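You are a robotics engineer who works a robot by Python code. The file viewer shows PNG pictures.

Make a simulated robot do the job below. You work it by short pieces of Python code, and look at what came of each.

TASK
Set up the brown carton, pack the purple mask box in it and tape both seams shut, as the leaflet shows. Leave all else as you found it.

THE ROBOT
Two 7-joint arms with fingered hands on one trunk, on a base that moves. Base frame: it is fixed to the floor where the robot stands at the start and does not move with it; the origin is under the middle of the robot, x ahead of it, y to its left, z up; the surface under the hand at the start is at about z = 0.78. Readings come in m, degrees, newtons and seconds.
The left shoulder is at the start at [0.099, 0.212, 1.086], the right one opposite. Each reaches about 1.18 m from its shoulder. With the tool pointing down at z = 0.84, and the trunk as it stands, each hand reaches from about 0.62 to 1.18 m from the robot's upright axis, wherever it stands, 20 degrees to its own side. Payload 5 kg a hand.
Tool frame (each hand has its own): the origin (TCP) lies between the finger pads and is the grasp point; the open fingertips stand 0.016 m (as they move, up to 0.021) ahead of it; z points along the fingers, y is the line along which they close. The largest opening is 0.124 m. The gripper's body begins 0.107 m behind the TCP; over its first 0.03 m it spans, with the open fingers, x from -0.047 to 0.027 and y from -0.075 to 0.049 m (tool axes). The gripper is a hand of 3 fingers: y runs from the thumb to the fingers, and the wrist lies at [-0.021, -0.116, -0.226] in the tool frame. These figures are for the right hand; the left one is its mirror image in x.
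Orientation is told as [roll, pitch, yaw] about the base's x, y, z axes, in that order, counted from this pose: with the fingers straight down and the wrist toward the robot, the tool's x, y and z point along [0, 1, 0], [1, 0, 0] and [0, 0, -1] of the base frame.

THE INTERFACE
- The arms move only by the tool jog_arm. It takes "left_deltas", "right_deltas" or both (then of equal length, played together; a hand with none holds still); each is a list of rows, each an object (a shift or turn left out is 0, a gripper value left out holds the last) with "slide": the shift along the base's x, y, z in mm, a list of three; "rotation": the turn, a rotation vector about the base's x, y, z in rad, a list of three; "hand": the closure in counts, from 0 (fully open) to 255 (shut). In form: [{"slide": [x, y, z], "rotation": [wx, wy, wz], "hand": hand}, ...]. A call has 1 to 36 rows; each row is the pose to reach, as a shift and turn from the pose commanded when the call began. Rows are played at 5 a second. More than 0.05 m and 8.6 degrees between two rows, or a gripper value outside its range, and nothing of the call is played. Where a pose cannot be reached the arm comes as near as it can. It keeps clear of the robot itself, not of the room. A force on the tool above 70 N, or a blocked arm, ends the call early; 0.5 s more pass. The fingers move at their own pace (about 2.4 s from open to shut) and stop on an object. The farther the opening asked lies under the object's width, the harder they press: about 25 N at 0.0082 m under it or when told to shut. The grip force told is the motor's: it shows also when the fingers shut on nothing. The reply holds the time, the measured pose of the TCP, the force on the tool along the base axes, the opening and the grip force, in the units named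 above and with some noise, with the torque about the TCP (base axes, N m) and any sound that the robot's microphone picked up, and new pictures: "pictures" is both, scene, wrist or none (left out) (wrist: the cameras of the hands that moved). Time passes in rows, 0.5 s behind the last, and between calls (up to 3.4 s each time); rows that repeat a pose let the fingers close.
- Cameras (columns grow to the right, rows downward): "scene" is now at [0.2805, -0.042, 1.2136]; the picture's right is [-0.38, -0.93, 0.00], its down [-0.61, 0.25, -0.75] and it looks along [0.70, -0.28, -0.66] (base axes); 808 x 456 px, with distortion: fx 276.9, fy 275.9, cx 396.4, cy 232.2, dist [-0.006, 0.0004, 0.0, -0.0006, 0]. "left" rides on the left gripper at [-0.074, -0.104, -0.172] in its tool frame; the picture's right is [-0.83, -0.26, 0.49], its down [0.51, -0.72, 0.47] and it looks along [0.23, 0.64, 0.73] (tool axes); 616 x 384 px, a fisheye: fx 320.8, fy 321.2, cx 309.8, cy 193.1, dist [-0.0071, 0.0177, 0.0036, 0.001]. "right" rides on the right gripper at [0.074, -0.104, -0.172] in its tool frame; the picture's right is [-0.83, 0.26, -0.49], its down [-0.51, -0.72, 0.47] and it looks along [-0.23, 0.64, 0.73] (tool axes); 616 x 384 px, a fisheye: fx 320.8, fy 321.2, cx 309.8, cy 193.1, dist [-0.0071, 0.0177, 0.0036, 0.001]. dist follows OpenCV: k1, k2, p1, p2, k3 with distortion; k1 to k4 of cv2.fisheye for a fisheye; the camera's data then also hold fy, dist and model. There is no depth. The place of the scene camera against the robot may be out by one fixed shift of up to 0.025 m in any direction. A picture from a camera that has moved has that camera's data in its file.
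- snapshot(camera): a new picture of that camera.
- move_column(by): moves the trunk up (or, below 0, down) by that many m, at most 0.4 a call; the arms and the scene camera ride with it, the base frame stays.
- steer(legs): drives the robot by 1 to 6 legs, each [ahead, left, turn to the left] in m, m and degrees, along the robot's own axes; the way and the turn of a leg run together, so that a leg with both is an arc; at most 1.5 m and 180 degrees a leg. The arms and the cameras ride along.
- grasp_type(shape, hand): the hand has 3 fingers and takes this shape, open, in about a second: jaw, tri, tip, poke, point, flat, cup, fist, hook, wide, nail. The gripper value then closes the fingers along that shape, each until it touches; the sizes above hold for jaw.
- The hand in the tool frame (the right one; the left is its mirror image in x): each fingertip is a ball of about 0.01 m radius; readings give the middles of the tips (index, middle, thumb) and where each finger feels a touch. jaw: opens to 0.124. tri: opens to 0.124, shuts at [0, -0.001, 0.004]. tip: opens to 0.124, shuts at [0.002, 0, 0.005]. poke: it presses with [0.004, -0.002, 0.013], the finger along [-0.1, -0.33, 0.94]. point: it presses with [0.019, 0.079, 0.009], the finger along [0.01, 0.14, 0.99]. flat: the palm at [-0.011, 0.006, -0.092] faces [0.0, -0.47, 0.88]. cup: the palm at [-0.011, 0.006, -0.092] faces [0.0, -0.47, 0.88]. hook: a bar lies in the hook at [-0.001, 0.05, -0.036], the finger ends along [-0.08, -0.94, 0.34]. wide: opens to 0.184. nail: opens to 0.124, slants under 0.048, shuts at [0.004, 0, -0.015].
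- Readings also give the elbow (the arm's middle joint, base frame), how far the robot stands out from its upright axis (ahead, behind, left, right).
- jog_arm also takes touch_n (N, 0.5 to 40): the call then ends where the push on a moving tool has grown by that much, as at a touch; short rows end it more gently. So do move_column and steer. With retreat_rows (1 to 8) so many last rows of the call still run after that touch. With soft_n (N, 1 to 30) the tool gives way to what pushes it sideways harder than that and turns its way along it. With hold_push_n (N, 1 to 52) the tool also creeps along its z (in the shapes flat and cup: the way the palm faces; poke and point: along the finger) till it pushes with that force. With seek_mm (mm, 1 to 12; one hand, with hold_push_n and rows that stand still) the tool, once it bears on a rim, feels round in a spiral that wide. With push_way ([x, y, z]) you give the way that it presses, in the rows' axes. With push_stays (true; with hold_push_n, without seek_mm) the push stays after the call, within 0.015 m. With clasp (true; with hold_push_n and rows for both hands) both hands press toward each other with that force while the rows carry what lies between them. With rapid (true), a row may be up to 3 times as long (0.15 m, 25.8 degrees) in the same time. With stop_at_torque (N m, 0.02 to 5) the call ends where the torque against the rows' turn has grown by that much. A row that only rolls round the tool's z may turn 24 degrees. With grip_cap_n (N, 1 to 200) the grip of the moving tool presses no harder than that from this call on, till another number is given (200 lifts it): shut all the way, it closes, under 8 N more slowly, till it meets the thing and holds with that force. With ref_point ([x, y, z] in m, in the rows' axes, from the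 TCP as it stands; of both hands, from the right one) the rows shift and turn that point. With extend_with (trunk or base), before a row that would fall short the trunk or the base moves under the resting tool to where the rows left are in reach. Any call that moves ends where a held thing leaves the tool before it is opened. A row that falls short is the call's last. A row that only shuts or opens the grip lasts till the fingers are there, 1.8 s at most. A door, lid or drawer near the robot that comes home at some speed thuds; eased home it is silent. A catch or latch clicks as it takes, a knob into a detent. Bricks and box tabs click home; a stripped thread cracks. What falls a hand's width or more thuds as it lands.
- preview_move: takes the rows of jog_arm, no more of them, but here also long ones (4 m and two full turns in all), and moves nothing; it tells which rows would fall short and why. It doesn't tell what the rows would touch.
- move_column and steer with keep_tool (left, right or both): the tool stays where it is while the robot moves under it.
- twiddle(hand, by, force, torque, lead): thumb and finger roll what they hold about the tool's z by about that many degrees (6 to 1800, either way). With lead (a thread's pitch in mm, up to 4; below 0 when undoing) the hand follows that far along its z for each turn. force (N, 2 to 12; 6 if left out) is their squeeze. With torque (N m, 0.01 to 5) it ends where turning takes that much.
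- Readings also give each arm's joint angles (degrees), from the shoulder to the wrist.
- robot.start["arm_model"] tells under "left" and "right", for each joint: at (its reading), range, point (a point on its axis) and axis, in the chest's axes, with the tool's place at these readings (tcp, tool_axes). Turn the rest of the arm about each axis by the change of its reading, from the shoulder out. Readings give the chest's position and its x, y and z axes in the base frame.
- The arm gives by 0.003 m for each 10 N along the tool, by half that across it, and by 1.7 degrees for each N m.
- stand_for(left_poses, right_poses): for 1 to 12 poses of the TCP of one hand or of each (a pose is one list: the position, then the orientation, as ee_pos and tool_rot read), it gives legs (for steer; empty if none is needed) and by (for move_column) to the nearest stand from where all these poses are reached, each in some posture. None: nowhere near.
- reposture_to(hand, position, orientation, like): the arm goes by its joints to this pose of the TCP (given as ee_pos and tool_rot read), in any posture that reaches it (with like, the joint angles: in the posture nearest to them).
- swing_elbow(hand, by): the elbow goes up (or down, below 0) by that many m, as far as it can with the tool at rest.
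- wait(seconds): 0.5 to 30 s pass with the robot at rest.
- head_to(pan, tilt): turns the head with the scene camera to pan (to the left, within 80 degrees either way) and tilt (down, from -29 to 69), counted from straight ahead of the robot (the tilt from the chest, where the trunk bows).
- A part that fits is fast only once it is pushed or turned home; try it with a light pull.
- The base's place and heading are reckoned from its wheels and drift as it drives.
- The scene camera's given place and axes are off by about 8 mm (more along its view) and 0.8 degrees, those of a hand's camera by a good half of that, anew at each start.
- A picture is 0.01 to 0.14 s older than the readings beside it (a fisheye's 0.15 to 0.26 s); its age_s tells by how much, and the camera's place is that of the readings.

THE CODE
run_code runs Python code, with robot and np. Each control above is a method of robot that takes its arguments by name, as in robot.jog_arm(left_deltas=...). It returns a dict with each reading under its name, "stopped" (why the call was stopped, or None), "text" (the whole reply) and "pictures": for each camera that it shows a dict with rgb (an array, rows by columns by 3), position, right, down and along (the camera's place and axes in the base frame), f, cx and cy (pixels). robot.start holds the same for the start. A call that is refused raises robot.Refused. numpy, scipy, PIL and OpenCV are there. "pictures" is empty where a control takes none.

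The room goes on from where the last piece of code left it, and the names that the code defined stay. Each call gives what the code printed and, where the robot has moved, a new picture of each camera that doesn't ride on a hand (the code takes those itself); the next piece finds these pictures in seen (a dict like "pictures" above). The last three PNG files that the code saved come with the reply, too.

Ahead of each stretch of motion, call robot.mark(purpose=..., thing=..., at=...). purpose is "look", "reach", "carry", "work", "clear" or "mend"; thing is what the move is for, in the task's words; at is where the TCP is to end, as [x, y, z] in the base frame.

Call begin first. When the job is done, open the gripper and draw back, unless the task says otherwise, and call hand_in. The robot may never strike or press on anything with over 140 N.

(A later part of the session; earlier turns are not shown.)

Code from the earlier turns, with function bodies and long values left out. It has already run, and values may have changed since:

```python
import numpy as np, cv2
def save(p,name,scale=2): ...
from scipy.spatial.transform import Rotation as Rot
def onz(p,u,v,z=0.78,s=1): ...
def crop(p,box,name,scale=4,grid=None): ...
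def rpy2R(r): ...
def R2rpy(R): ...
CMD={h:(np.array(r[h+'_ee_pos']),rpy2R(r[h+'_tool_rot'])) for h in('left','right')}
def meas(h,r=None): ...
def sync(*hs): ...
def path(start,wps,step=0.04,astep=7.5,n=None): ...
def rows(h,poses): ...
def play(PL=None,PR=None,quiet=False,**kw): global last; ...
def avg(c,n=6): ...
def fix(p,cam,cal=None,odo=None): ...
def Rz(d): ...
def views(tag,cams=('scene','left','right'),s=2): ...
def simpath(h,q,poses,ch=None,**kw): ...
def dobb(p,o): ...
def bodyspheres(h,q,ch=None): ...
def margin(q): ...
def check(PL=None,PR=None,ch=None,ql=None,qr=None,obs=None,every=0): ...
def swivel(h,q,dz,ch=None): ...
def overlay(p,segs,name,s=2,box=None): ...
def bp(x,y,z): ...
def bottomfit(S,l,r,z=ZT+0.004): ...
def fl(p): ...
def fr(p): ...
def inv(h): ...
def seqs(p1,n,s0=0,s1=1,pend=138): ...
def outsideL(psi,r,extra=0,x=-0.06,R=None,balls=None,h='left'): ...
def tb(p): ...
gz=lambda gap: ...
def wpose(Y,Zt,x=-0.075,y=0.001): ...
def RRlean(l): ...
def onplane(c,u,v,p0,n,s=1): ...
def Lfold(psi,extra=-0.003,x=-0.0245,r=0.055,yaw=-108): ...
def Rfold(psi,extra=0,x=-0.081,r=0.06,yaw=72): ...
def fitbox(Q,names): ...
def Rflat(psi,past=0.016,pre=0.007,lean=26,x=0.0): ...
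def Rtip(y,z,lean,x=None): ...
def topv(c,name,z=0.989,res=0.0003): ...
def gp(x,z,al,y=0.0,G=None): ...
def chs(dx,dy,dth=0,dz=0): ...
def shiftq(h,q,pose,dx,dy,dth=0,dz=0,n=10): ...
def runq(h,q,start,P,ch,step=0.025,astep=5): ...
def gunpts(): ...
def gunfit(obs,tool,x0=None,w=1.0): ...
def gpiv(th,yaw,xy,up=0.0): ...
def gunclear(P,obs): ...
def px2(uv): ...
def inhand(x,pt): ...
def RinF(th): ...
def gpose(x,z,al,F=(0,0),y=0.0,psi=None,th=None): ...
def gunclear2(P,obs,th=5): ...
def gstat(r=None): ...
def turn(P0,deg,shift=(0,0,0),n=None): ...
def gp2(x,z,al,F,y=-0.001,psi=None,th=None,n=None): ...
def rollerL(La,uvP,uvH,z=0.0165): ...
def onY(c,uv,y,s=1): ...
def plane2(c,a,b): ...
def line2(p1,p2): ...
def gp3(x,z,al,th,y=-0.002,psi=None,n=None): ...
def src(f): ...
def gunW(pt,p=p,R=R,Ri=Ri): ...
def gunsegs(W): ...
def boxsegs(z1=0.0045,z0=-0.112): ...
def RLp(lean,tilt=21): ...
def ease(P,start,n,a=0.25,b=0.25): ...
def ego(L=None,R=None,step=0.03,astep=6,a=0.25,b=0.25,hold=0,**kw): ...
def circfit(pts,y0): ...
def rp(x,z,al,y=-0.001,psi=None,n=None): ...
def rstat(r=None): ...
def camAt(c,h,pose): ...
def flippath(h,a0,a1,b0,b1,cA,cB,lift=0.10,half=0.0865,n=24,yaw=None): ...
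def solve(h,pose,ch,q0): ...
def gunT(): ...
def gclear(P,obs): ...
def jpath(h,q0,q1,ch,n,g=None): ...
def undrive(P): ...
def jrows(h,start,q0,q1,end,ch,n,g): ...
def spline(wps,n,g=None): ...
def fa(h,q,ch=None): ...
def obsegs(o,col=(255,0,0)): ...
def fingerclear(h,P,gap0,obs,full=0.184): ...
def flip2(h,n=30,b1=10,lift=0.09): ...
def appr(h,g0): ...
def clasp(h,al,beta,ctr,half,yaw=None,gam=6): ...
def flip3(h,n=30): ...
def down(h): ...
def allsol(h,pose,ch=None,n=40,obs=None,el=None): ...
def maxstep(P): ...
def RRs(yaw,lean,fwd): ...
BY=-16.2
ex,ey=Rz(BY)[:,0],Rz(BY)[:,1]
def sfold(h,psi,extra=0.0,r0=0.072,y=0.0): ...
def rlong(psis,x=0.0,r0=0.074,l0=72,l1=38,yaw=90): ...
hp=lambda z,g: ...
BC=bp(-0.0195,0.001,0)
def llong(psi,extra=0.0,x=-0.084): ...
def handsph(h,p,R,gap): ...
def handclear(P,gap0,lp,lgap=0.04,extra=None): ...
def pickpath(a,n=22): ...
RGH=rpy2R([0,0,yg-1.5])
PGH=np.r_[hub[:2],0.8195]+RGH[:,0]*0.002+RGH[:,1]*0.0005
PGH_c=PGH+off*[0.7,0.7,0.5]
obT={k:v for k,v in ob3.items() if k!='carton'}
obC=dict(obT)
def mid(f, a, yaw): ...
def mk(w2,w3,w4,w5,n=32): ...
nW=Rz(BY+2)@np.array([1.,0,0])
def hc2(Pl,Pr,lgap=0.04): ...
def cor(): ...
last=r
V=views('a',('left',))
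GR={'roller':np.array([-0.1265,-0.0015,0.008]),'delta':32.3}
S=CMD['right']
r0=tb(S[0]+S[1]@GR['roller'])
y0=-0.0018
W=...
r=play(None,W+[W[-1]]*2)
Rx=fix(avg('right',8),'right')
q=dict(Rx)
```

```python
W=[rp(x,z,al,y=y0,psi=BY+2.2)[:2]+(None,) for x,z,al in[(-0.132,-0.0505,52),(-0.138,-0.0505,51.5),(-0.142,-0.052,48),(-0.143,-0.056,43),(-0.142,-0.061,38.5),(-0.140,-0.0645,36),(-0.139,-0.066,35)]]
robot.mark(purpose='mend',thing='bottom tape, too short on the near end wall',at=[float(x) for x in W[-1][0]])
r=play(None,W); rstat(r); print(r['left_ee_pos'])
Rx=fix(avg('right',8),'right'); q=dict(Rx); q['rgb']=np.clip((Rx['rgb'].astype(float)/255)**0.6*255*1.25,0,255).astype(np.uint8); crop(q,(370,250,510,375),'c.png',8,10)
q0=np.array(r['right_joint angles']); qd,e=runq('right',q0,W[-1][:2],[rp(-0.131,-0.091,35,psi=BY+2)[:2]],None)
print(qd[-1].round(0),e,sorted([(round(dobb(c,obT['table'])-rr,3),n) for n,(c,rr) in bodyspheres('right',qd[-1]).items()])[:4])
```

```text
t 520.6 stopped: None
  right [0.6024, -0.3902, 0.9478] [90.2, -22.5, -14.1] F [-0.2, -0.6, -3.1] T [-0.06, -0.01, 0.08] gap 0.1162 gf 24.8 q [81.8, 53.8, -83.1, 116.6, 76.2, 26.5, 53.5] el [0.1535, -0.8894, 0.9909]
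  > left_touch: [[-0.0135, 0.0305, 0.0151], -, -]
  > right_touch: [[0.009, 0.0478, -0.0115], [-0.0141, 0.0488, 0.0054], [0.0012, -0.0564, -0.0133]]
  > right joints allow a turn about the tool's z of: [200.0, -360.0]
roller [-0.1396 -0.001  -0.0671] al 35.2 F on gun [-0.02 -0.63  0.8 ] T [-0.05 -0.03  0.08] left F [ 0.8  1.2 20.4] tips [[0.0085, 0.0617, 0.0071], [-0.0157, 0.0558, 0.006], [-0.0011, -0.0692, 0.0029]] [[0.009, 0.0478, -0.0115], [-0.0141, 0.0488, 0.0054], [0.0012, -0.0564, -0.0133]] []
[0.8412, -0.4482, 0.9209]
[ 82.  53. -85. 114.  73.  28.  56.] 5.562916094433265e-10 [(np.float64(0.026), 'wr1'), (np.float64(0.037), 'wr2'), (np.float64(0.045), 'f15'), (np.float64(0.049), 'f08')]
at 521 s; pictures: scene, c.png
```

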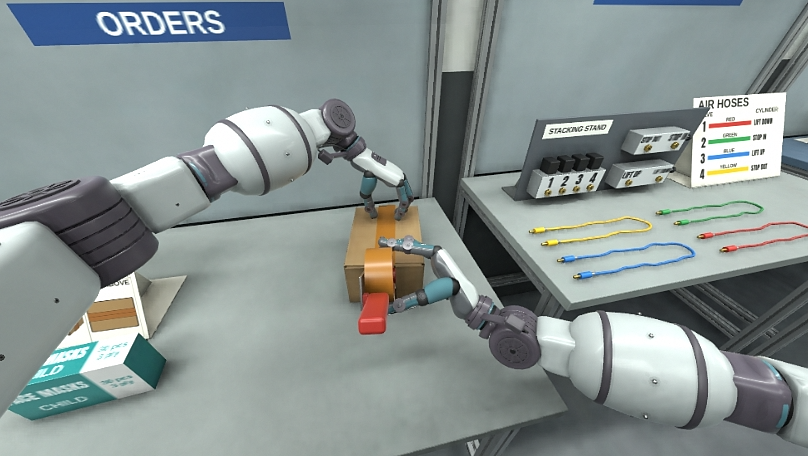

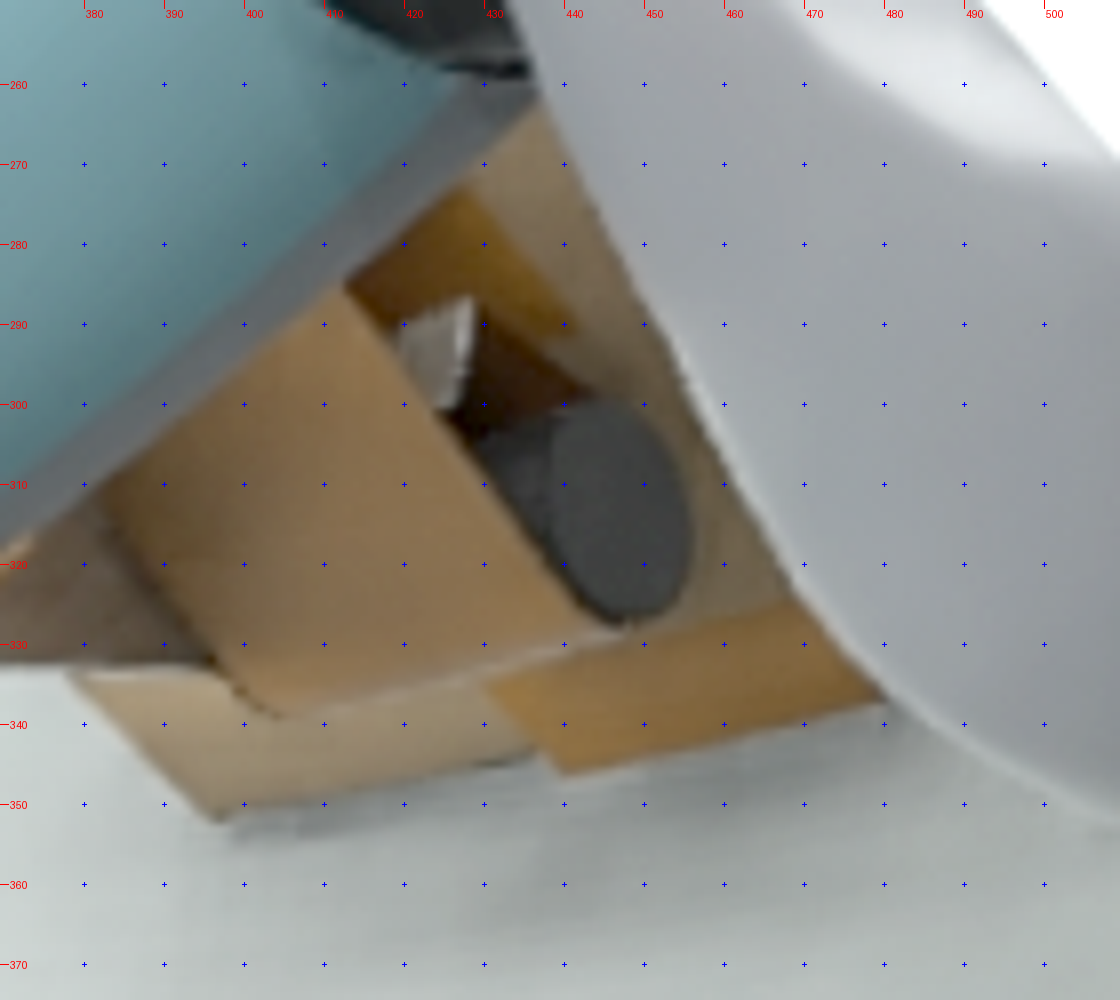

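```python
sync('right'); S=CMD['right']; A=(S[0]+nW*0.007,S[1],None); T=(A[0]+np.array([0,0,-0.0265]),S[1])
P=[(S[0]+nW*0.0035,S[1],None)]+[A]*6+ease(path(A[:2],[T],0.004),A[:2],7,0.15,0.2)
print(gclear([T+(None,)],obT),fingerclear('right',[T+(None,)],0.117,obC))
robot.mark(purpose='mend',thing='bottom tape, lengthened up the near end wall',at=[float(x) for x in T[0]])
r=play(None,P,hold_push_n=7,push_way=[float(x) for x in nW]); rstat(r); print(r['left_ee_pos'])
Rx=fix(avg('right',8),'right'); q=dict(Rx); q['rgb']=np.clip((Rx['rgb'].astype(float)/255)**0.6*255*1.25,0,255).astype(np.uint8); crop(q,(370,250,510,375),'c.png',8,10)
```

```text
(np.float64(0.016353318427692623), 'table', 0) (np.float64(0.01698259049653061), 'carton', 0)
t 523.7 stopped: None
  right [0.6149, -0.3933, 0.9233] [90.3, -21.2, -14.0] F [-7.0, 1.4, -3.3] T [0.11, 0.65, 0.03] gap 0.1157 gf 24.9 q [81.6, 52.4, -84.4, 113.0, 72.7, 27.6, 57.8] el [0.1595, -0.8842, 0.9828]
  > left_touch: [[-0.0147, 0.0317, 0.0161], -, [-0.005, -0.0355, 0.017]]
  > right_touch: [[0.0077, 0.0468, -0.012], [-0.0126, 0.0476, 0.0062], [0.0019, -0.0578, -0.0135]]
  > right joints allow a turn about the tool's z of: [20.0, -360.0]
  > heard: rip
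roller [-0.1294 -0.0003 -0.0926] al 36.5 F on gun [-7.11 -0.61  0.6 ] T [-0.08  0.65  0.03] left F [ 2.2  0.8 18.8] tips [[0.007, 0.0611, 0.0065], [-0.016, 0.0534, 0.0061], [0.0004, -0.0692, 0.0031]] [[0.0077, 0.0468, -0.012], [-0.0126, 0.0476, 0.0062], [0.0019, -0.0578, -0.0135]] ['heard: rip']
[0.8414, -0.4481, 0.9209]
at 524 s; pictures: scene, c.png
```

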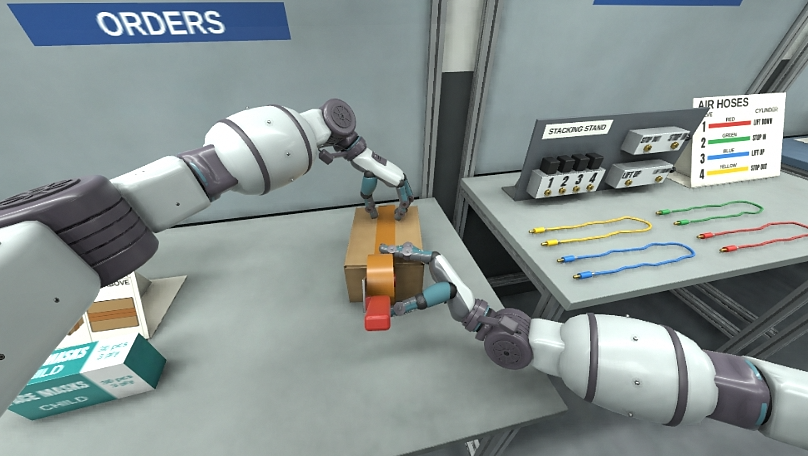

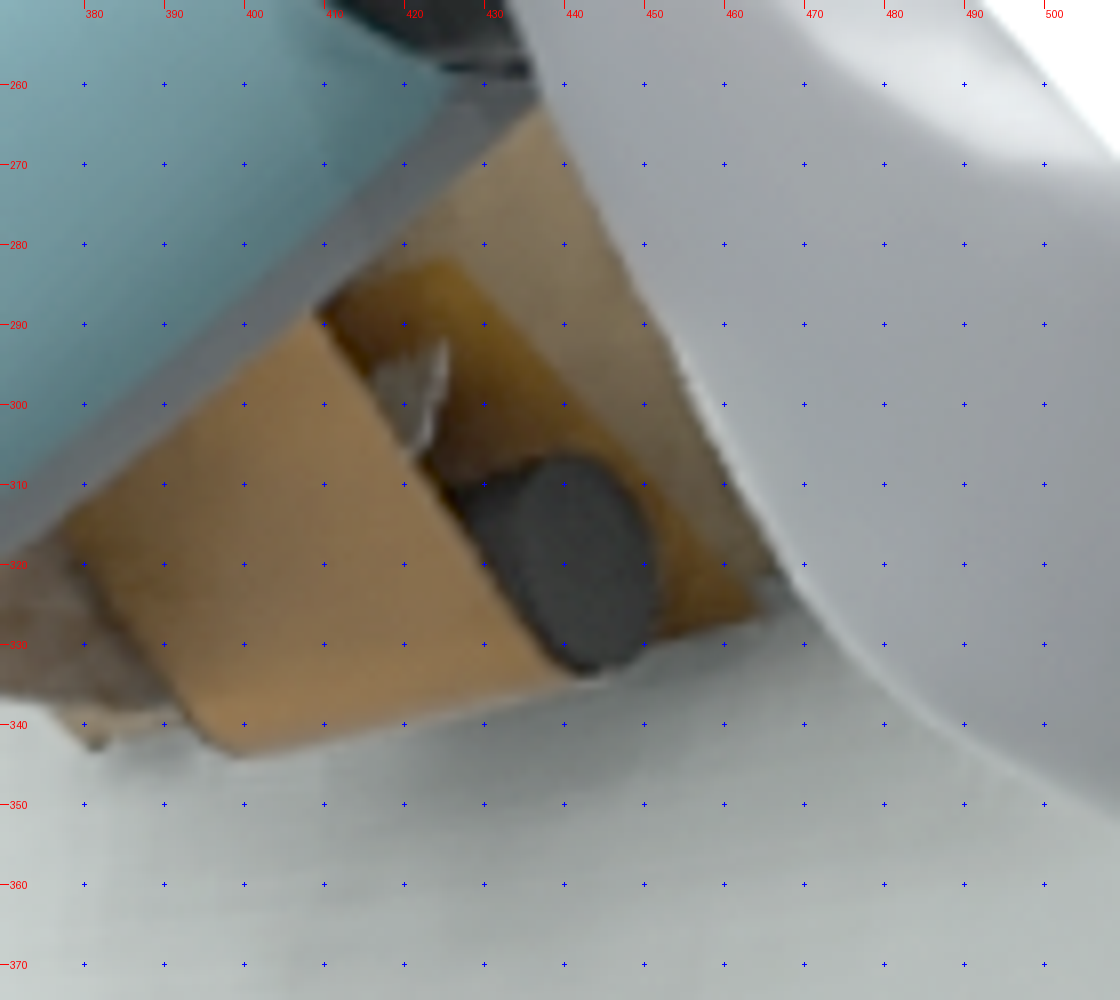

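```python
S=CMD['right']; r0=tb(S[0]+S[1]@GR['roller'])
W=[rp(r0[0]+dx,z,al,y=r0[1],psi=BY+2.2)[:2]+(None,) for dx,z,al in[(0,-0.090,36.5),(0,-0.085,36.5),(0,-0.079,37),(0,-0.073,38),(0,-0.068,39.5),(-0.0003,-0.065,42),(-0.0006,-0.064,45),(-0.001,-0.064,47.5),(-0.001,-0.064,50),(-0.001,-0.064,51.5),(-0.001,-0.064,52.5)]]
print(fingerclear('right',W,0.117,obC),[round(float(np.hypot(*(tb(w[0]+w[1]@np.array([-0.003,-0.002,0]))[[0,2]]-[-0.117,0.005]))-0.054),4) for w in W])
robot.mark(purpose='mend',thing='bottom tape: cut with the blade',at=[float(x) for x in W[-1][0]])
r=play(None,W+[W[-1]]*2); rstat(r); print(r['left_ee_pos'])
Rx=fix(avg('right',8),'right'); q=dict(Rx); q['rgb']=np.clip((Rx['rgb'].astype(float)/255)**0.6*255*1.25,0,255).astype(np.uint8); crop(q,(370,250,510,375),'c.png',8,10)
```

```text
(np.float64(0.02011225079989642), 'carton', 0) [0.0066, 0.0084, 0.0103, 0.0122, 0.0135, 0.0132, 0.0113, 0.0093, 0.0072, 0.0061, 0.0054]
t 526.8 stopped: None
  right [0.6456, -0.4012, 0.9598] [90.0, -5.5, -14.1] F [-13.2, 4.7, 0.9] T [0.1, 0.64, -0.07] gap 0.1157 gf 25.2 q [83.3, 53.1, -78.3, 116.0, 99.5, 13.1, 48.2] el [0.1621, -0.8891, 0.9998]
  > left_mean force: [5.8, -1.13, 17.03]
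  > left_touch: [[-0.0136, 0.0324, 0.0161], -, [-0.0026, -0.0367, 0.0159]]
  > right_mean force: [-14.1, 4.69, 1.57]
  > right_touch: [[0.0092, 0.048, -0.0124], [-0.0131, 0.0475, 0.0064], [0.0013, -0.0579, -0.0124]]
  > right joints allow a turn about the tool's z of: [0.0, -360.0]
  > heard: rip
roller [-0.1313 -0.0013 -0.0638] al 52.2 F on gun [-14.85   0.57   5.47] T [-0.08  0.64 -0.07] left F [ 5.9  0.5 17. ] tips [[0.0096, 0.0597, 0.0069], [-0.015, 0.0538, 0.0061], [-0.0013, -0.0691, 0.0038]] [[0.0092, 0.048, -0.0124], [-0.0131, 0.0475, 0.0064], [0.0013, -0.0579, -0.0124]] ['heard: rip']
[0.8414, -0.4477, 0.9208]
at 527 s; pictures: scene, c.png
```

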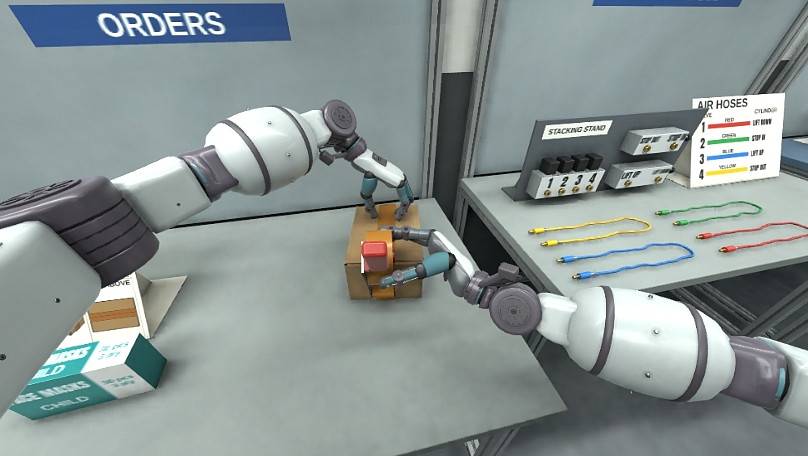

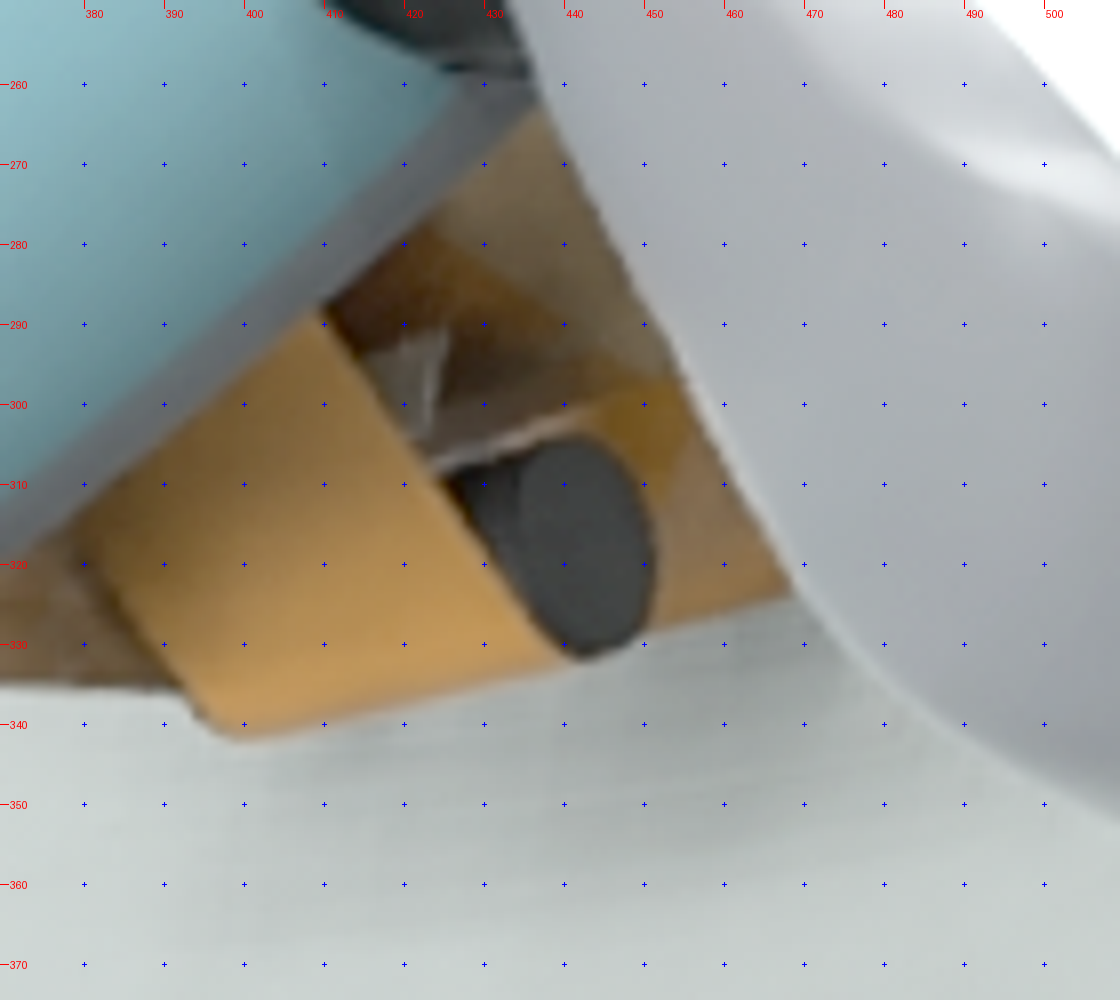

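```python
Sx2=fix(avg('scene'),'scene'); overlay(Sx2,boxsegs(),'s.png',5,(300,150,500,340)); Lx2=fix(avg('left'),'left'); overlay(Lx2,boxsegs(0.006),'l.png',2)
print(tb(onz(V['left'],515,664,BC[2]+0.005,2)).round(4))
```

```text
[0.1186 0.0271 0.005 ]
at 527 s; pictures: s.png, l.png
```

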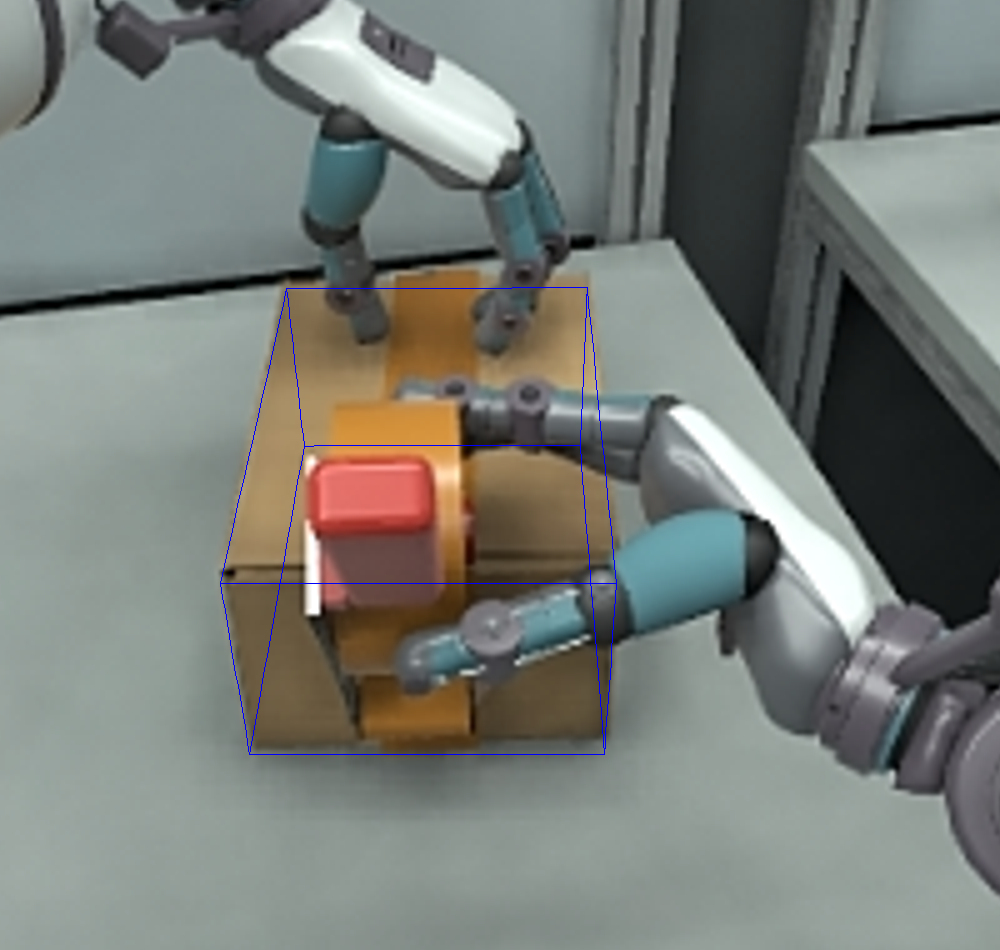

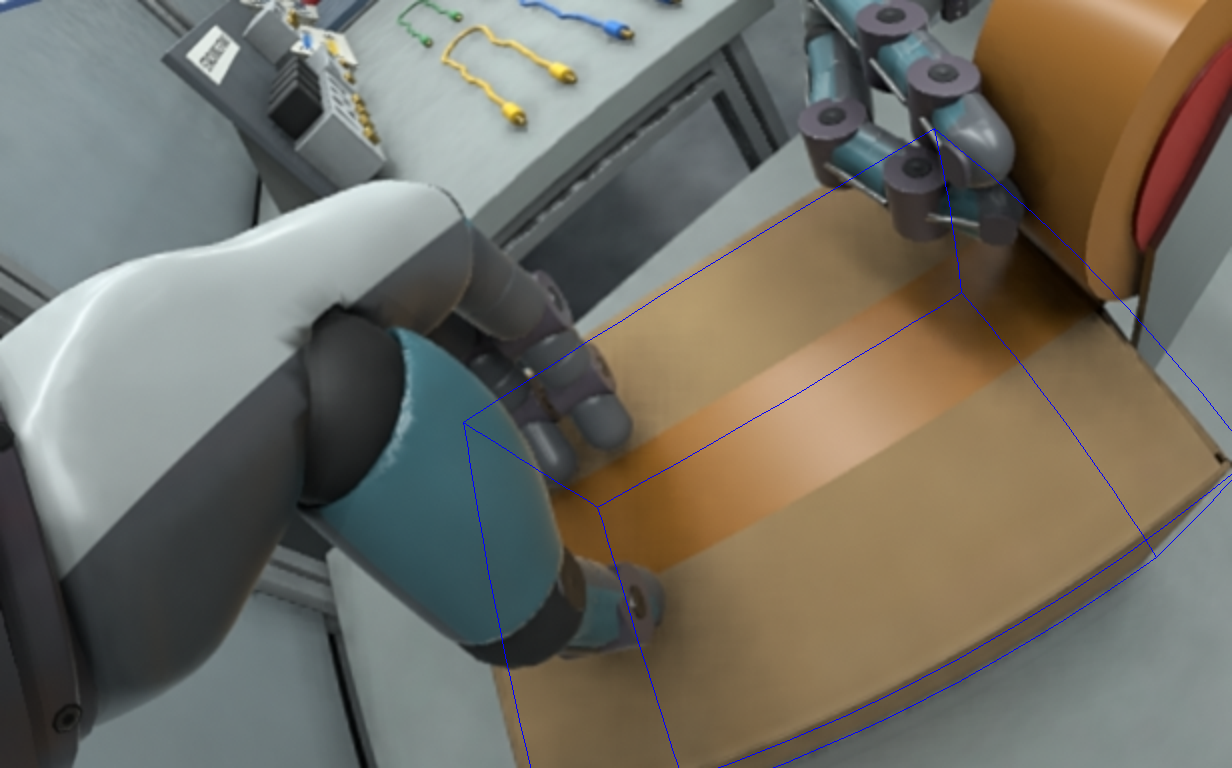

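```python
print(tb(onz(Lx2,495,668,BC[2]+0.005,2)).round(4))
W=[rp(x,z,al,y=r0[1],psi=BY+ps)[:2]+(None,) for x,z,al,ps in[(-0.133,-0.061,51.5,2),(-0.133,-0.056,50,1.8),(-0.132,-0.052,48.5,1.5),(-0.130,-0.0505,48,1.3)]]
r=play(None,W); rstat(r)
nW2=Rz(BY+1.3)@np.array([1.,0,0])
r=play(None,[W[-1]]*7,hold_push_n=7,push_way=[float(x) for x in nW2]); rstat(r); print(r['left_ee_pos'])
Rx=fix(avg('right',8),'right'); q=dict(Rx); q['rgb']=np.clip((Rx['rgb'].astype(float)/255)**0.6*255*1.25,0,255).astype(np.uint8); crop(q,(370,250,510,375),'c.png',8,10)
```

```text
[0.1275 0.027  0.005 ]
t 528.1 stopped: None
  right [0.639, -0.3996, 0.9713] [89.6, -10.8, -15.1] F [-1.6, 0.5, -3.6] T [-0.09, 0.17, 0.02] gap 0.1159 gf 24.7 q [83.5, 53.5, -78.7, 117.3, 98.4, 16.3, 44.6] el [0.1597, -0.891, 0.9982]
  > left_touch: [[-0.0142, 0.0315, 0.0176], -, [-0.0059, -0.036, 0.0157]]
  > right_touch: [[0.0083, 0.0472, -0.0108], [-0.0132, 0.0483, 0.0058], [-0.0001, -0.0579, -0.0127]]
  > right joints allow a turn about the tool's z of: [0.0, -360.0]
roller [-0.1264 -0.0025 -0.0508] al 46.9 F on gun [-1.68  0.03  0.3 ] T [-0.13  0.14  0.02] left F [ 1.6 -1.1 20.5] tips [[0.0081, 0.0606, 0.0069], [-0.0163, 0.055, 0.0065], [-0.0018, -0.0682, 0.0028]] [[0.0083, 0.0472, -0.0108], [-0.0132, 0.0483, 0.0058], [-0.0001, -0.0579, -0.0127]] []
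t 530.0 stopped: None
  right [0.6423, -0.3997, 0.9707] [89.6, -10.7, -15.0] F [-4.1, 0.6, -3.3] T [-0.03, 0.26, 0.11] gap 0.1162 gf 25.0 q [83.5, 53.4, -78.4, 116.8, 97.3, 15.8, 45.9] el [0.1638, -0.8892, 0.9978]
  > left_mean force: [0.81, -1.06, 19.14]
  > left_touch: [[-0.0143, 0.0313, 0.0162], -, [-0.0058, -0.0361, 0.0158]]
  > right_mean force: [-2.74, 0.33, -4.05]
  > right_touch: [[0.0077, 0.0481, -0.011], [-0.013, 0.0475, 0.0052], [0.0022, -0.0563, -0.0143]]
  > right joints allow a turn about the tool's z of: [0.0, -360.0]
  > heard: snap
roller [-0.1234 -0.0016 -0.0514] al 47.0 F on gun [-2.72 -0.45 -0.15] T [-0.1   0.24  0.11] left F [ 1.1 -0.8 19.1] tips [[0.0068, 0.0614, 0.0067], [-0.0163, 0.055, 0.0065], [0.0017, -0.0678, 0.0032]] [[0.0077, 0.0481, -0.011], [-0.013, 0.0475, 0.0052], [0.0022, -0.0563, -0.0143]] ['heard: snap']
[0.8391, -0.4497, 0.9218]
at 530 s; pictures: scene, c.png
```

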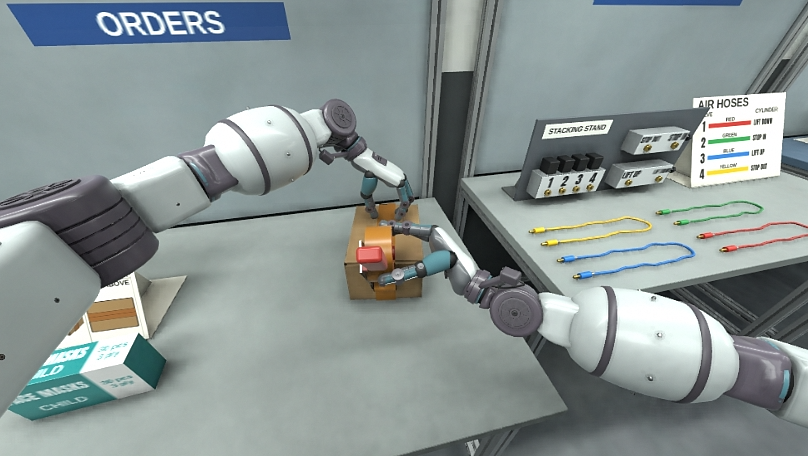

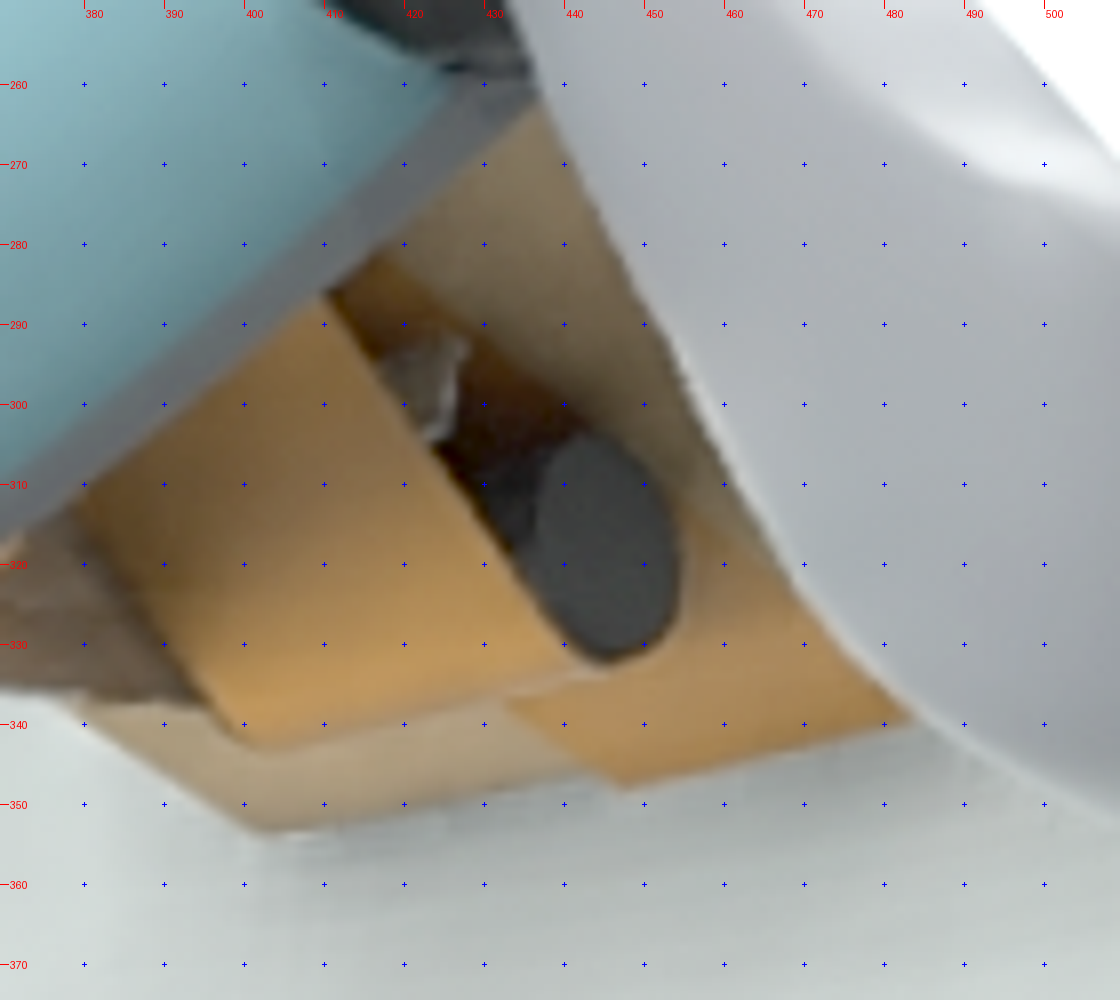

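```python
import time
BC=BC+ex*0.009; obC['carton']=(bp(0,0,-0.056),np.array([0.124,0.089,0.0615]),Rz(BY))
S=CMD['right']; q0=np.array(last['right_joint angles']); print(PGH,PGH_c,R2rpy(RGH))
HOME=(np.array([0.6225,-0.2605,0.852]),RGH)
back=(S[0]-ex*0.025+np.array([0,0,0.006]),S[1])
def mkh(v,n=24):
    W=[S,back,(np.array(v[0:3]),mid(*v[3:6])),(np.array(v[6:9]),mid(*v[9:12])),HOME]
    return W,spline(W,n)
def cost(v,full=False):
    W,P=mkh(v,26); o=simpath('right',q0,[x[:2] for x in P],None); Q=np.array([x[0] for x in o]); e=max(x[1] for x in o)
    dq=np.abs(np.diff(np.r_[[q0],Q],axis=0)); L=sum(max(np.linalg.norm(b[0]-a[0])/0.04,np.degrees(Rot.from_matrix(b[1]@a[1].T).magnitude())/7.5) for a,b in zip(W,W[1:]))
    mg=min(margin(x)[0] for x in Q)
    c=L+dq.max(1).sum()/15+max(0,dq.max()-14)*0.5+e*2000+max(0,10-mg)*1.0+(50 if Q[-1][5]>0 else 0)
    return (c,L,e,mg,dq.max(),Q) if full else c
rng=np.random.default_rng(1); best=[]; t0=time.time()
lo=np.array([0.56,-0.40,0.96,45,75,-20,0.57,-0.31,0.90,8,80,-5]); hi=np.array([0.64,-0.30,1.06,88,125,30,0.62,-0.25,0.98,35,105,25])
while time.time()-t0<50:
    v=lo+(hi-lo)*rng.random(12); best.append((cost(v),v))
best.sort(key=lambda x:x[0]); print(len(best))
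for c,v in best[:6]:
    f=cost(v,True); print(round(c,1),v.round(3),'L %.1f e %.4f mg %d dq %.1f'%f[1:5],f[5][-1].round(0))
```

```text
[ 0.6224 -0.2605  0.8195] [ 0.6242 -0.2603  0.8205] [ 0.      0.     -0.6751]
394
22.2 [  0.571  -0.316   0.991  77.244  81.44    3.67    0.602  -0.28    0.955  28.933 103.21   14.472] L 14.3 e 0.0000 mg 20 dq 7.3 [ 129.   15. -112.  117.   49.  -71.  100.]
22.5 [  0.617  -0.351   1.027  85.457  86.673   0.161   0.584  -0.307   0.95   24.97  104.985  13.031] L 14.5 e 0.0000 mg 18 dq 13.9 [113.  19. -96. 117.  42. -83.  88.]
22.6 [ 0.582 -0.375  1.028 62.767 81.705  7.902  0.614 -0.309  0.932 12.837 97.716 18.613] L 14.4 e 0.0000 mg 18 dq 6.7 [ 121.   18. -104.  117.   46.  -77.   94.]
23.1 [ 0.599 -0.377  1.005 52.35  92.28  12.16   0.584 -0.271  0.964 24.999 91.732  6.722] L 13.8 e 0.0000 mg 17 dq 12.6 [ 138.   11. -121.  117.   51.  -63.  107.]
23.3 [ 0.579 -0.345  1.048 50.94  78.791 11.916  0.6   -0.256  0.953 32.488 93.053 13.786] L 14.8 e 0.0000 mg 17 dq 8.0 [116.  19. -99. 117.  44. -81.  90.]
23.6 [ 0.615 -0.356  1.002 75.455 90.416  5.673  0.583 -0.287  0.943 12.263 86.905  7.612] L 15.2 e 0.0000 mg 17 dq 7.8 [ 123.   17. -106.  117.   46.  -76.   96.]
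at 530 s; pictures: none, as the robot has not moved
```

```python
G=gunT()
def gcl(P):
    o=obC['carton']; m=[]
    for p in P:
        X=p[0]+G@p[1].T; d=np.abs((X-o[0])@o[2])-o[1]; dc=(np.linalg.norm(np.maximum(d,0),axis=1)+np.minimum(d.max(1),0)).min(); m.append((dc,X[:,2].min()-0.78))
    return np.array(m)
def cost2(v):
    f=cost(v,True); W,P=mkh(v,26); g=gcl(P); fc=fingerclear('right',[(a,b,None) for a,b,_ in P[2::2]],0.117,{'c':obC['carton']})[0]
    return f[0]+300*max(0,0.03-g[3:-3,0].min())+300*max(0,0.03-g[:-2,1].min())+300*max(0,0.012-fc)+max(0,f[4]-9)*0.5
cand=sorted([(cost2(v),v) for c,v in best[:12]],key=lambda x:x[0]); cb,vb=cand[0]; t0=time.time()
while time.time()-t0<55:
    v=vb+(hi-lo)*rng.normal(size=12)*0.1*(rng.random(12)<0.5); c=cost2(v)
    if c<cb: cb,vb=c,v
f=cost(vb,True); print(round(cb,1),vb.round(3),'L %.1f e %.4f mg %d dq %.1f'%f[1:5]); print(f[5][::2].round(0)); W,P=mkh(vb,26); print(gcl(P).round(3).T)
for k in range(5):
    qq=swivel('right',q0,rng.normal()*0.02); o=simpath('right',qq,[x[:2] for x in spline(W,50)],None); print(o[-1][0].round(0),max(x[1] for x in o)<1e-3)
```

```text
21.1 [ 0.571 -0.329  0.986 76.351 82.747  3.67   0.608 -0.299  0.984 25.386 94.484 13.142] L 14.2 e 0.0000 mg 20 dq 7.1
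[[  83.   55.  -79.  120.  103.   17.   40.]
 [  85.   56.  -81.  124.  106.   14.   36.]
 [  87.   55.  -80.  124.  104.    4.   39.]
 [  90.   53.  -78.  123.  103.   -8.   40.]
 [  98.   51.  -82.  122.  100.  -16.   45.]
 [ 106.   49.  -85.  121.   95.  -23.   52.]
 [ 112.   47.  -87.  121.   89.  -29.   59.]
 [ 117.   45.  -89.  121.   82.  -36.   65.]
 [ 121.   42.  -90.  122.   75.  -44.   71.]
 [ 123.   38.  -92.  122.   67.  -51.   77.]
 [ 124.   34.  -95.  122.   60.  -58.   83.]
 [ 124.   28.  -99.  121.   53.  -66.   88.]
 [ 123.   21. -103.  119.   48.  -73.   93.]]
[[0.012 0.031 0.046 0.057 0.065 0.071 0.073 0.073 0.072 0.069 0.064 0.059 0.055 0.052 0.051 0.051 0.048 0.043 0.039 0.036 0.034 0.033 0.031 0.032
  0.035 0.039]
 [0.063 0.066 0.067 0.067 0.066 0.066 0.067 0.07  0.074 0.079 0.085 0.091 0.098 0.104 0.109 0.114 0.116 0.117 0.115 0.11  0.101 0.09  0.078 0.063
  0.048 0.033]]
[ 116.   19. -100.  117.   44.  -81.   91.] True
[ 116.   19. -100.  117.   44.  -81.   91.] True
[ 123.   17. -106.  117.   46.  -76.   95.] True
[115.  19. -98. 117.  43. -82.  89.] True
[ 118.   18. -101.  117.   45.  -79.   92.] True
at 530 s; pictures: none, as the robot has not moved
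```

```python
SL=CMD['left']; LF=(np.array([0.70,-0.02,1.04]),rpy2R([0,0,-70]))
PL=[(SL[0],SL[1],198)]+ease(spline([SL,(SL[0]+[0,0.004,0.05],SL[1]),(np.array([0.82,-0.36,1.02]),rpy2R([0,0,-100])),(np.array([0.77,-0.19,1.045]),rpy2R([0,0,-86])),LF],80),SL,21,0.2,0.25)
PL=[(a,b,198 if i<5 else 0) for i,(a,b,_) in enumerate(PL)]; PL+=[PL[-1]]*0
PR=ease(spline(W,100),S,22,0.15,0.2)
print(maxstep([SL]+PL),maxstep([S]+PR),hc2(PL,PR,0.12)); o=check(PL=PL,PR=PR,obs=obC); print(fingerclear('left',PL[4:],0.042,obC))
print(robot.preview_move(left_deltas=rows('left',PL),right_deltas=rows('right',PR))['text'])
```

```text
(np.float64(2.8), np.float64(0.035)) (np.float64(7.5), np.float64(0.031)) [0.097, 0.112, 0.133, 0.155, 0.169, 0.17, 0.162, 0.147, 0.129, 0.11, 0.093, 0.082, 0.075, 0.074, 0.082, 0.097, 0.119, 0.142, 0.152, 0.159, 0.164, 0.165]
left n 22 err 0.0000@6 clear 0.081 palm2-carton@0 margin (34, 4) @ 19 qend [117.  83. -76. 110. 111. -67. -29.] elbow [0.34 0.37 1.19]
right n 22 err 0.0000@1 clear 0.046 palm2-carton@0 margin (20, 4) @ 3 qend [ 121.   18. -104.  117.   46.  -78.   94.] elbow [ 0.43 -0.71  1.17]
mutual 0.139 palm2 palm2
(np.float64(0.04938666480928722), 'carton', 0)
every row is in reach
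left fingertips at the last pose, as now bent (base frame): [[0.7, -0.053, 1.035], [0.723, -0.044, 1.035], [0.687, 0.008, 1.036]]
right fingertips at the last pose, as now bent (base frame): [[0.686, -0.254, 0.845], [0.679, -0.277, 0.846], [0.556, -0.26, 0.849]]
at 530 s; pictures: scene
```

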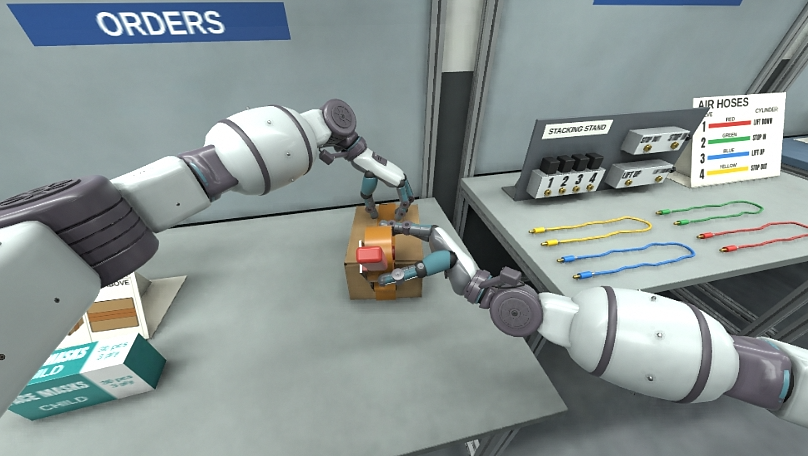

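```python
PL=[(a,b,196 if g==198 else g) for a,b,g in PL]
robot.mark(purpose='carry',thing='tape gun back to its place',at=[0.6225,-0.2605,0.82])
r=play(PL,PR+[]); 
V=views('a',('right','left')); p,R=meas('right'); print(r['right_fingertips'])
```

```text
t 535.6 stopped: None
  left [0.6983, -0.0198, 1.0409] [0.0, 0.0, -70.1] F [0.0, 0.2, 0.0] T [0.02, 0.03, 0.0] gap 0.1832 gf 0.0 q [116.3, 83.3, -74.4, 110.7, 110.7, -67.5, -29.1] el [0.3396, 0.3647, 1.1832]
  right [0.6239, -0.2609, 0.8517] [0.2, 0.0, -0.3] F [-0.1, 0.0, -3.6] T [-0.05, -0.09, 0.03] gap 0.1108 gf 24.7 q [110.0, 19.6, -92.9, 117.3, 40.9, -84.9, 85.3] el [0.4185, -0.7169, 1.0926]
  > right_touch: [[0.0081, 0.0478, -0.0114], [-0.0134, 0.0489, 0.0059], [0.0027, -0.0564, -0.0121]]
  > left joints allow a turn about the tool's z of: [150.0, -190.0]
  > right joints allow a turn about the tool's z of: [90.0, -240.0]
[[0.0071, 0.0632, 0.0057], [-0.0157, 0.0555, 0.0058], [-0.0001, -0.0665, 0.0038]]
at 536 s; pictures: scene, r_a.png, l_a.png
```

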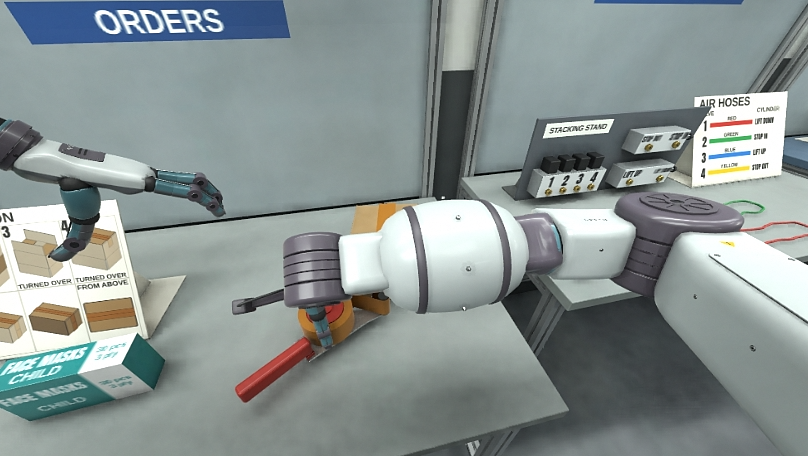

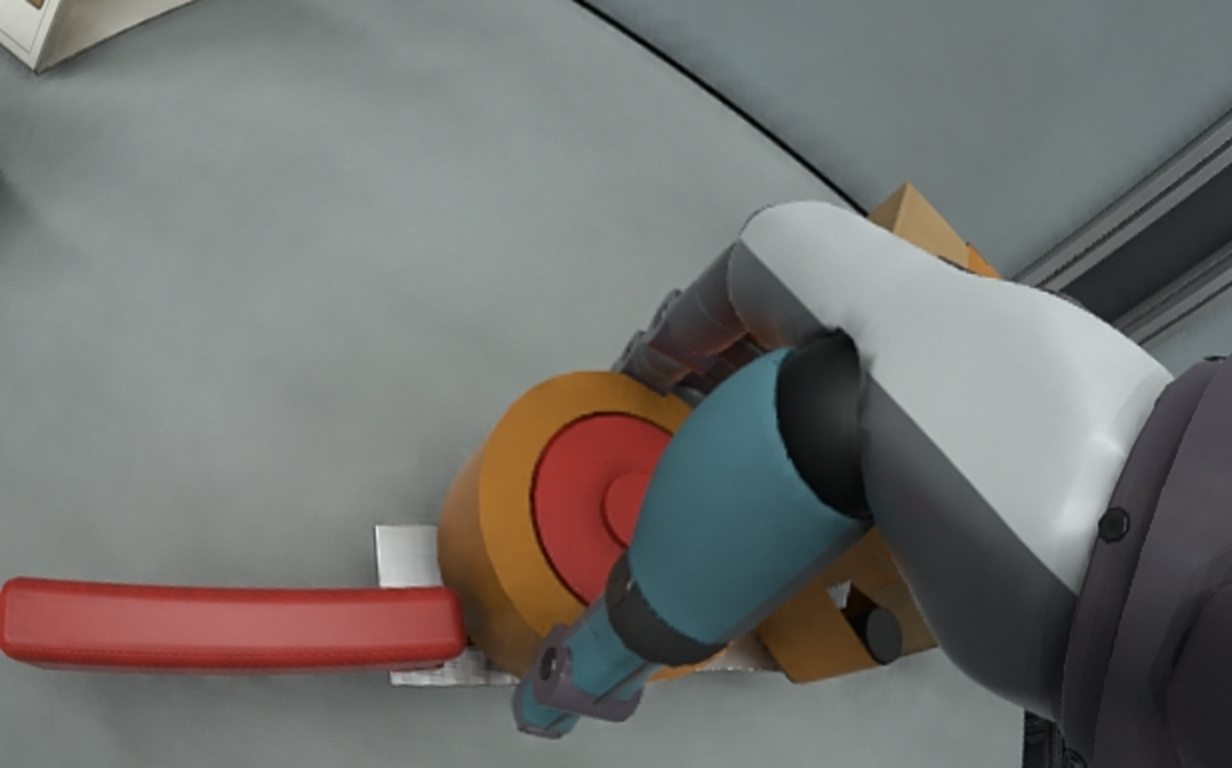

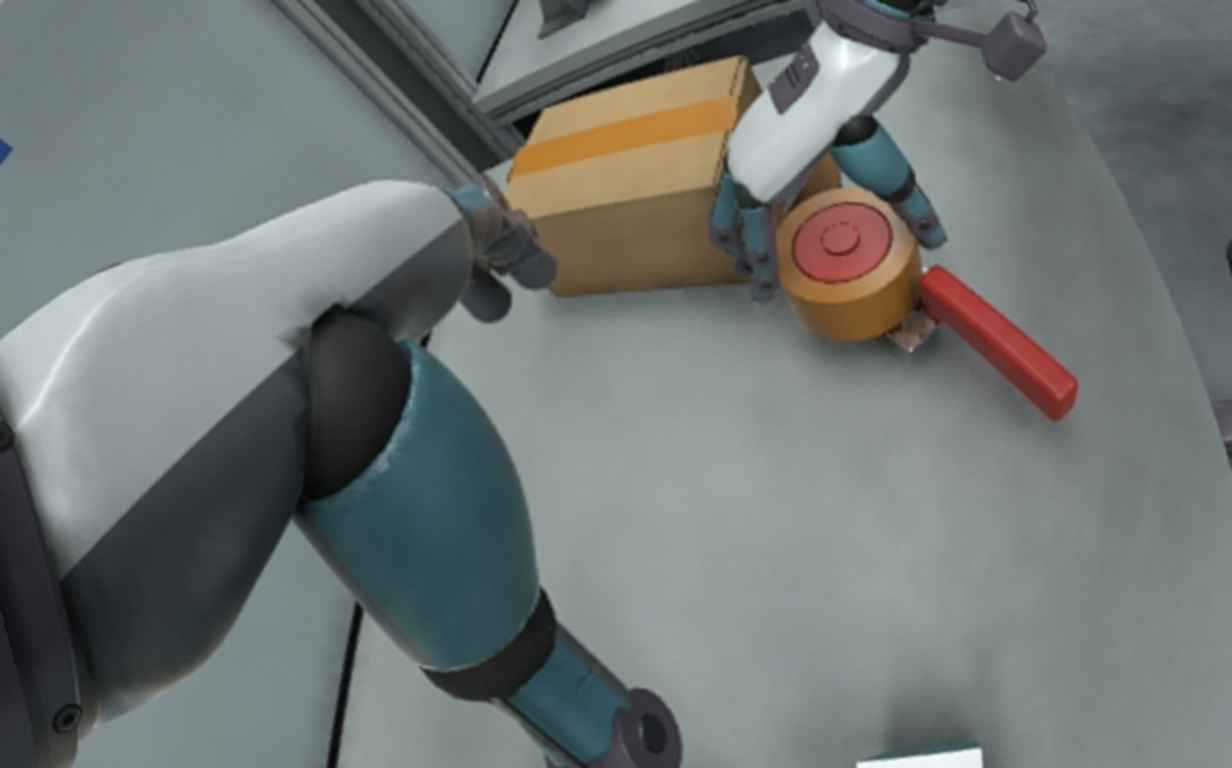

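```python
S0=fix(robot.start['pictures']['scene'],'scene'); save(robot.start['pictures']['scene'],'s0.png',2)
sg=[]
p,R=meas('right'); dz=np.array([0,0,-0.032])
for z in(-0.019,0.036):
    pts=[p+R@np.array([-0.003+0.054*np.cos(t),-0.002+0.054*np.sin(t),z])+dz for t in np.linspace(0,2*np.pi,17)]; sg+=[(a,b,(0,255,0)) for a,b in zip(pts,pts[1:])]
sg+=[(p+R@np.array([-0.126,0,-0.019])+dz,p+R@np.array([-0.126,0,0.036])+dz,(0,0,255)),(p+R@np.array([0.04,-0.06,-0.008])+dz,p+R@np.array([0.141,-0.128,-0.008])+dz,(0,0,255))]
overlay(S0,sg,'o.png',2)
Sx=fix(avg('scene'),'scene'); save(Sx,'s1.png',2)
```

```text
at 536 s; pictures: s0.png, o.png, s1.png
```

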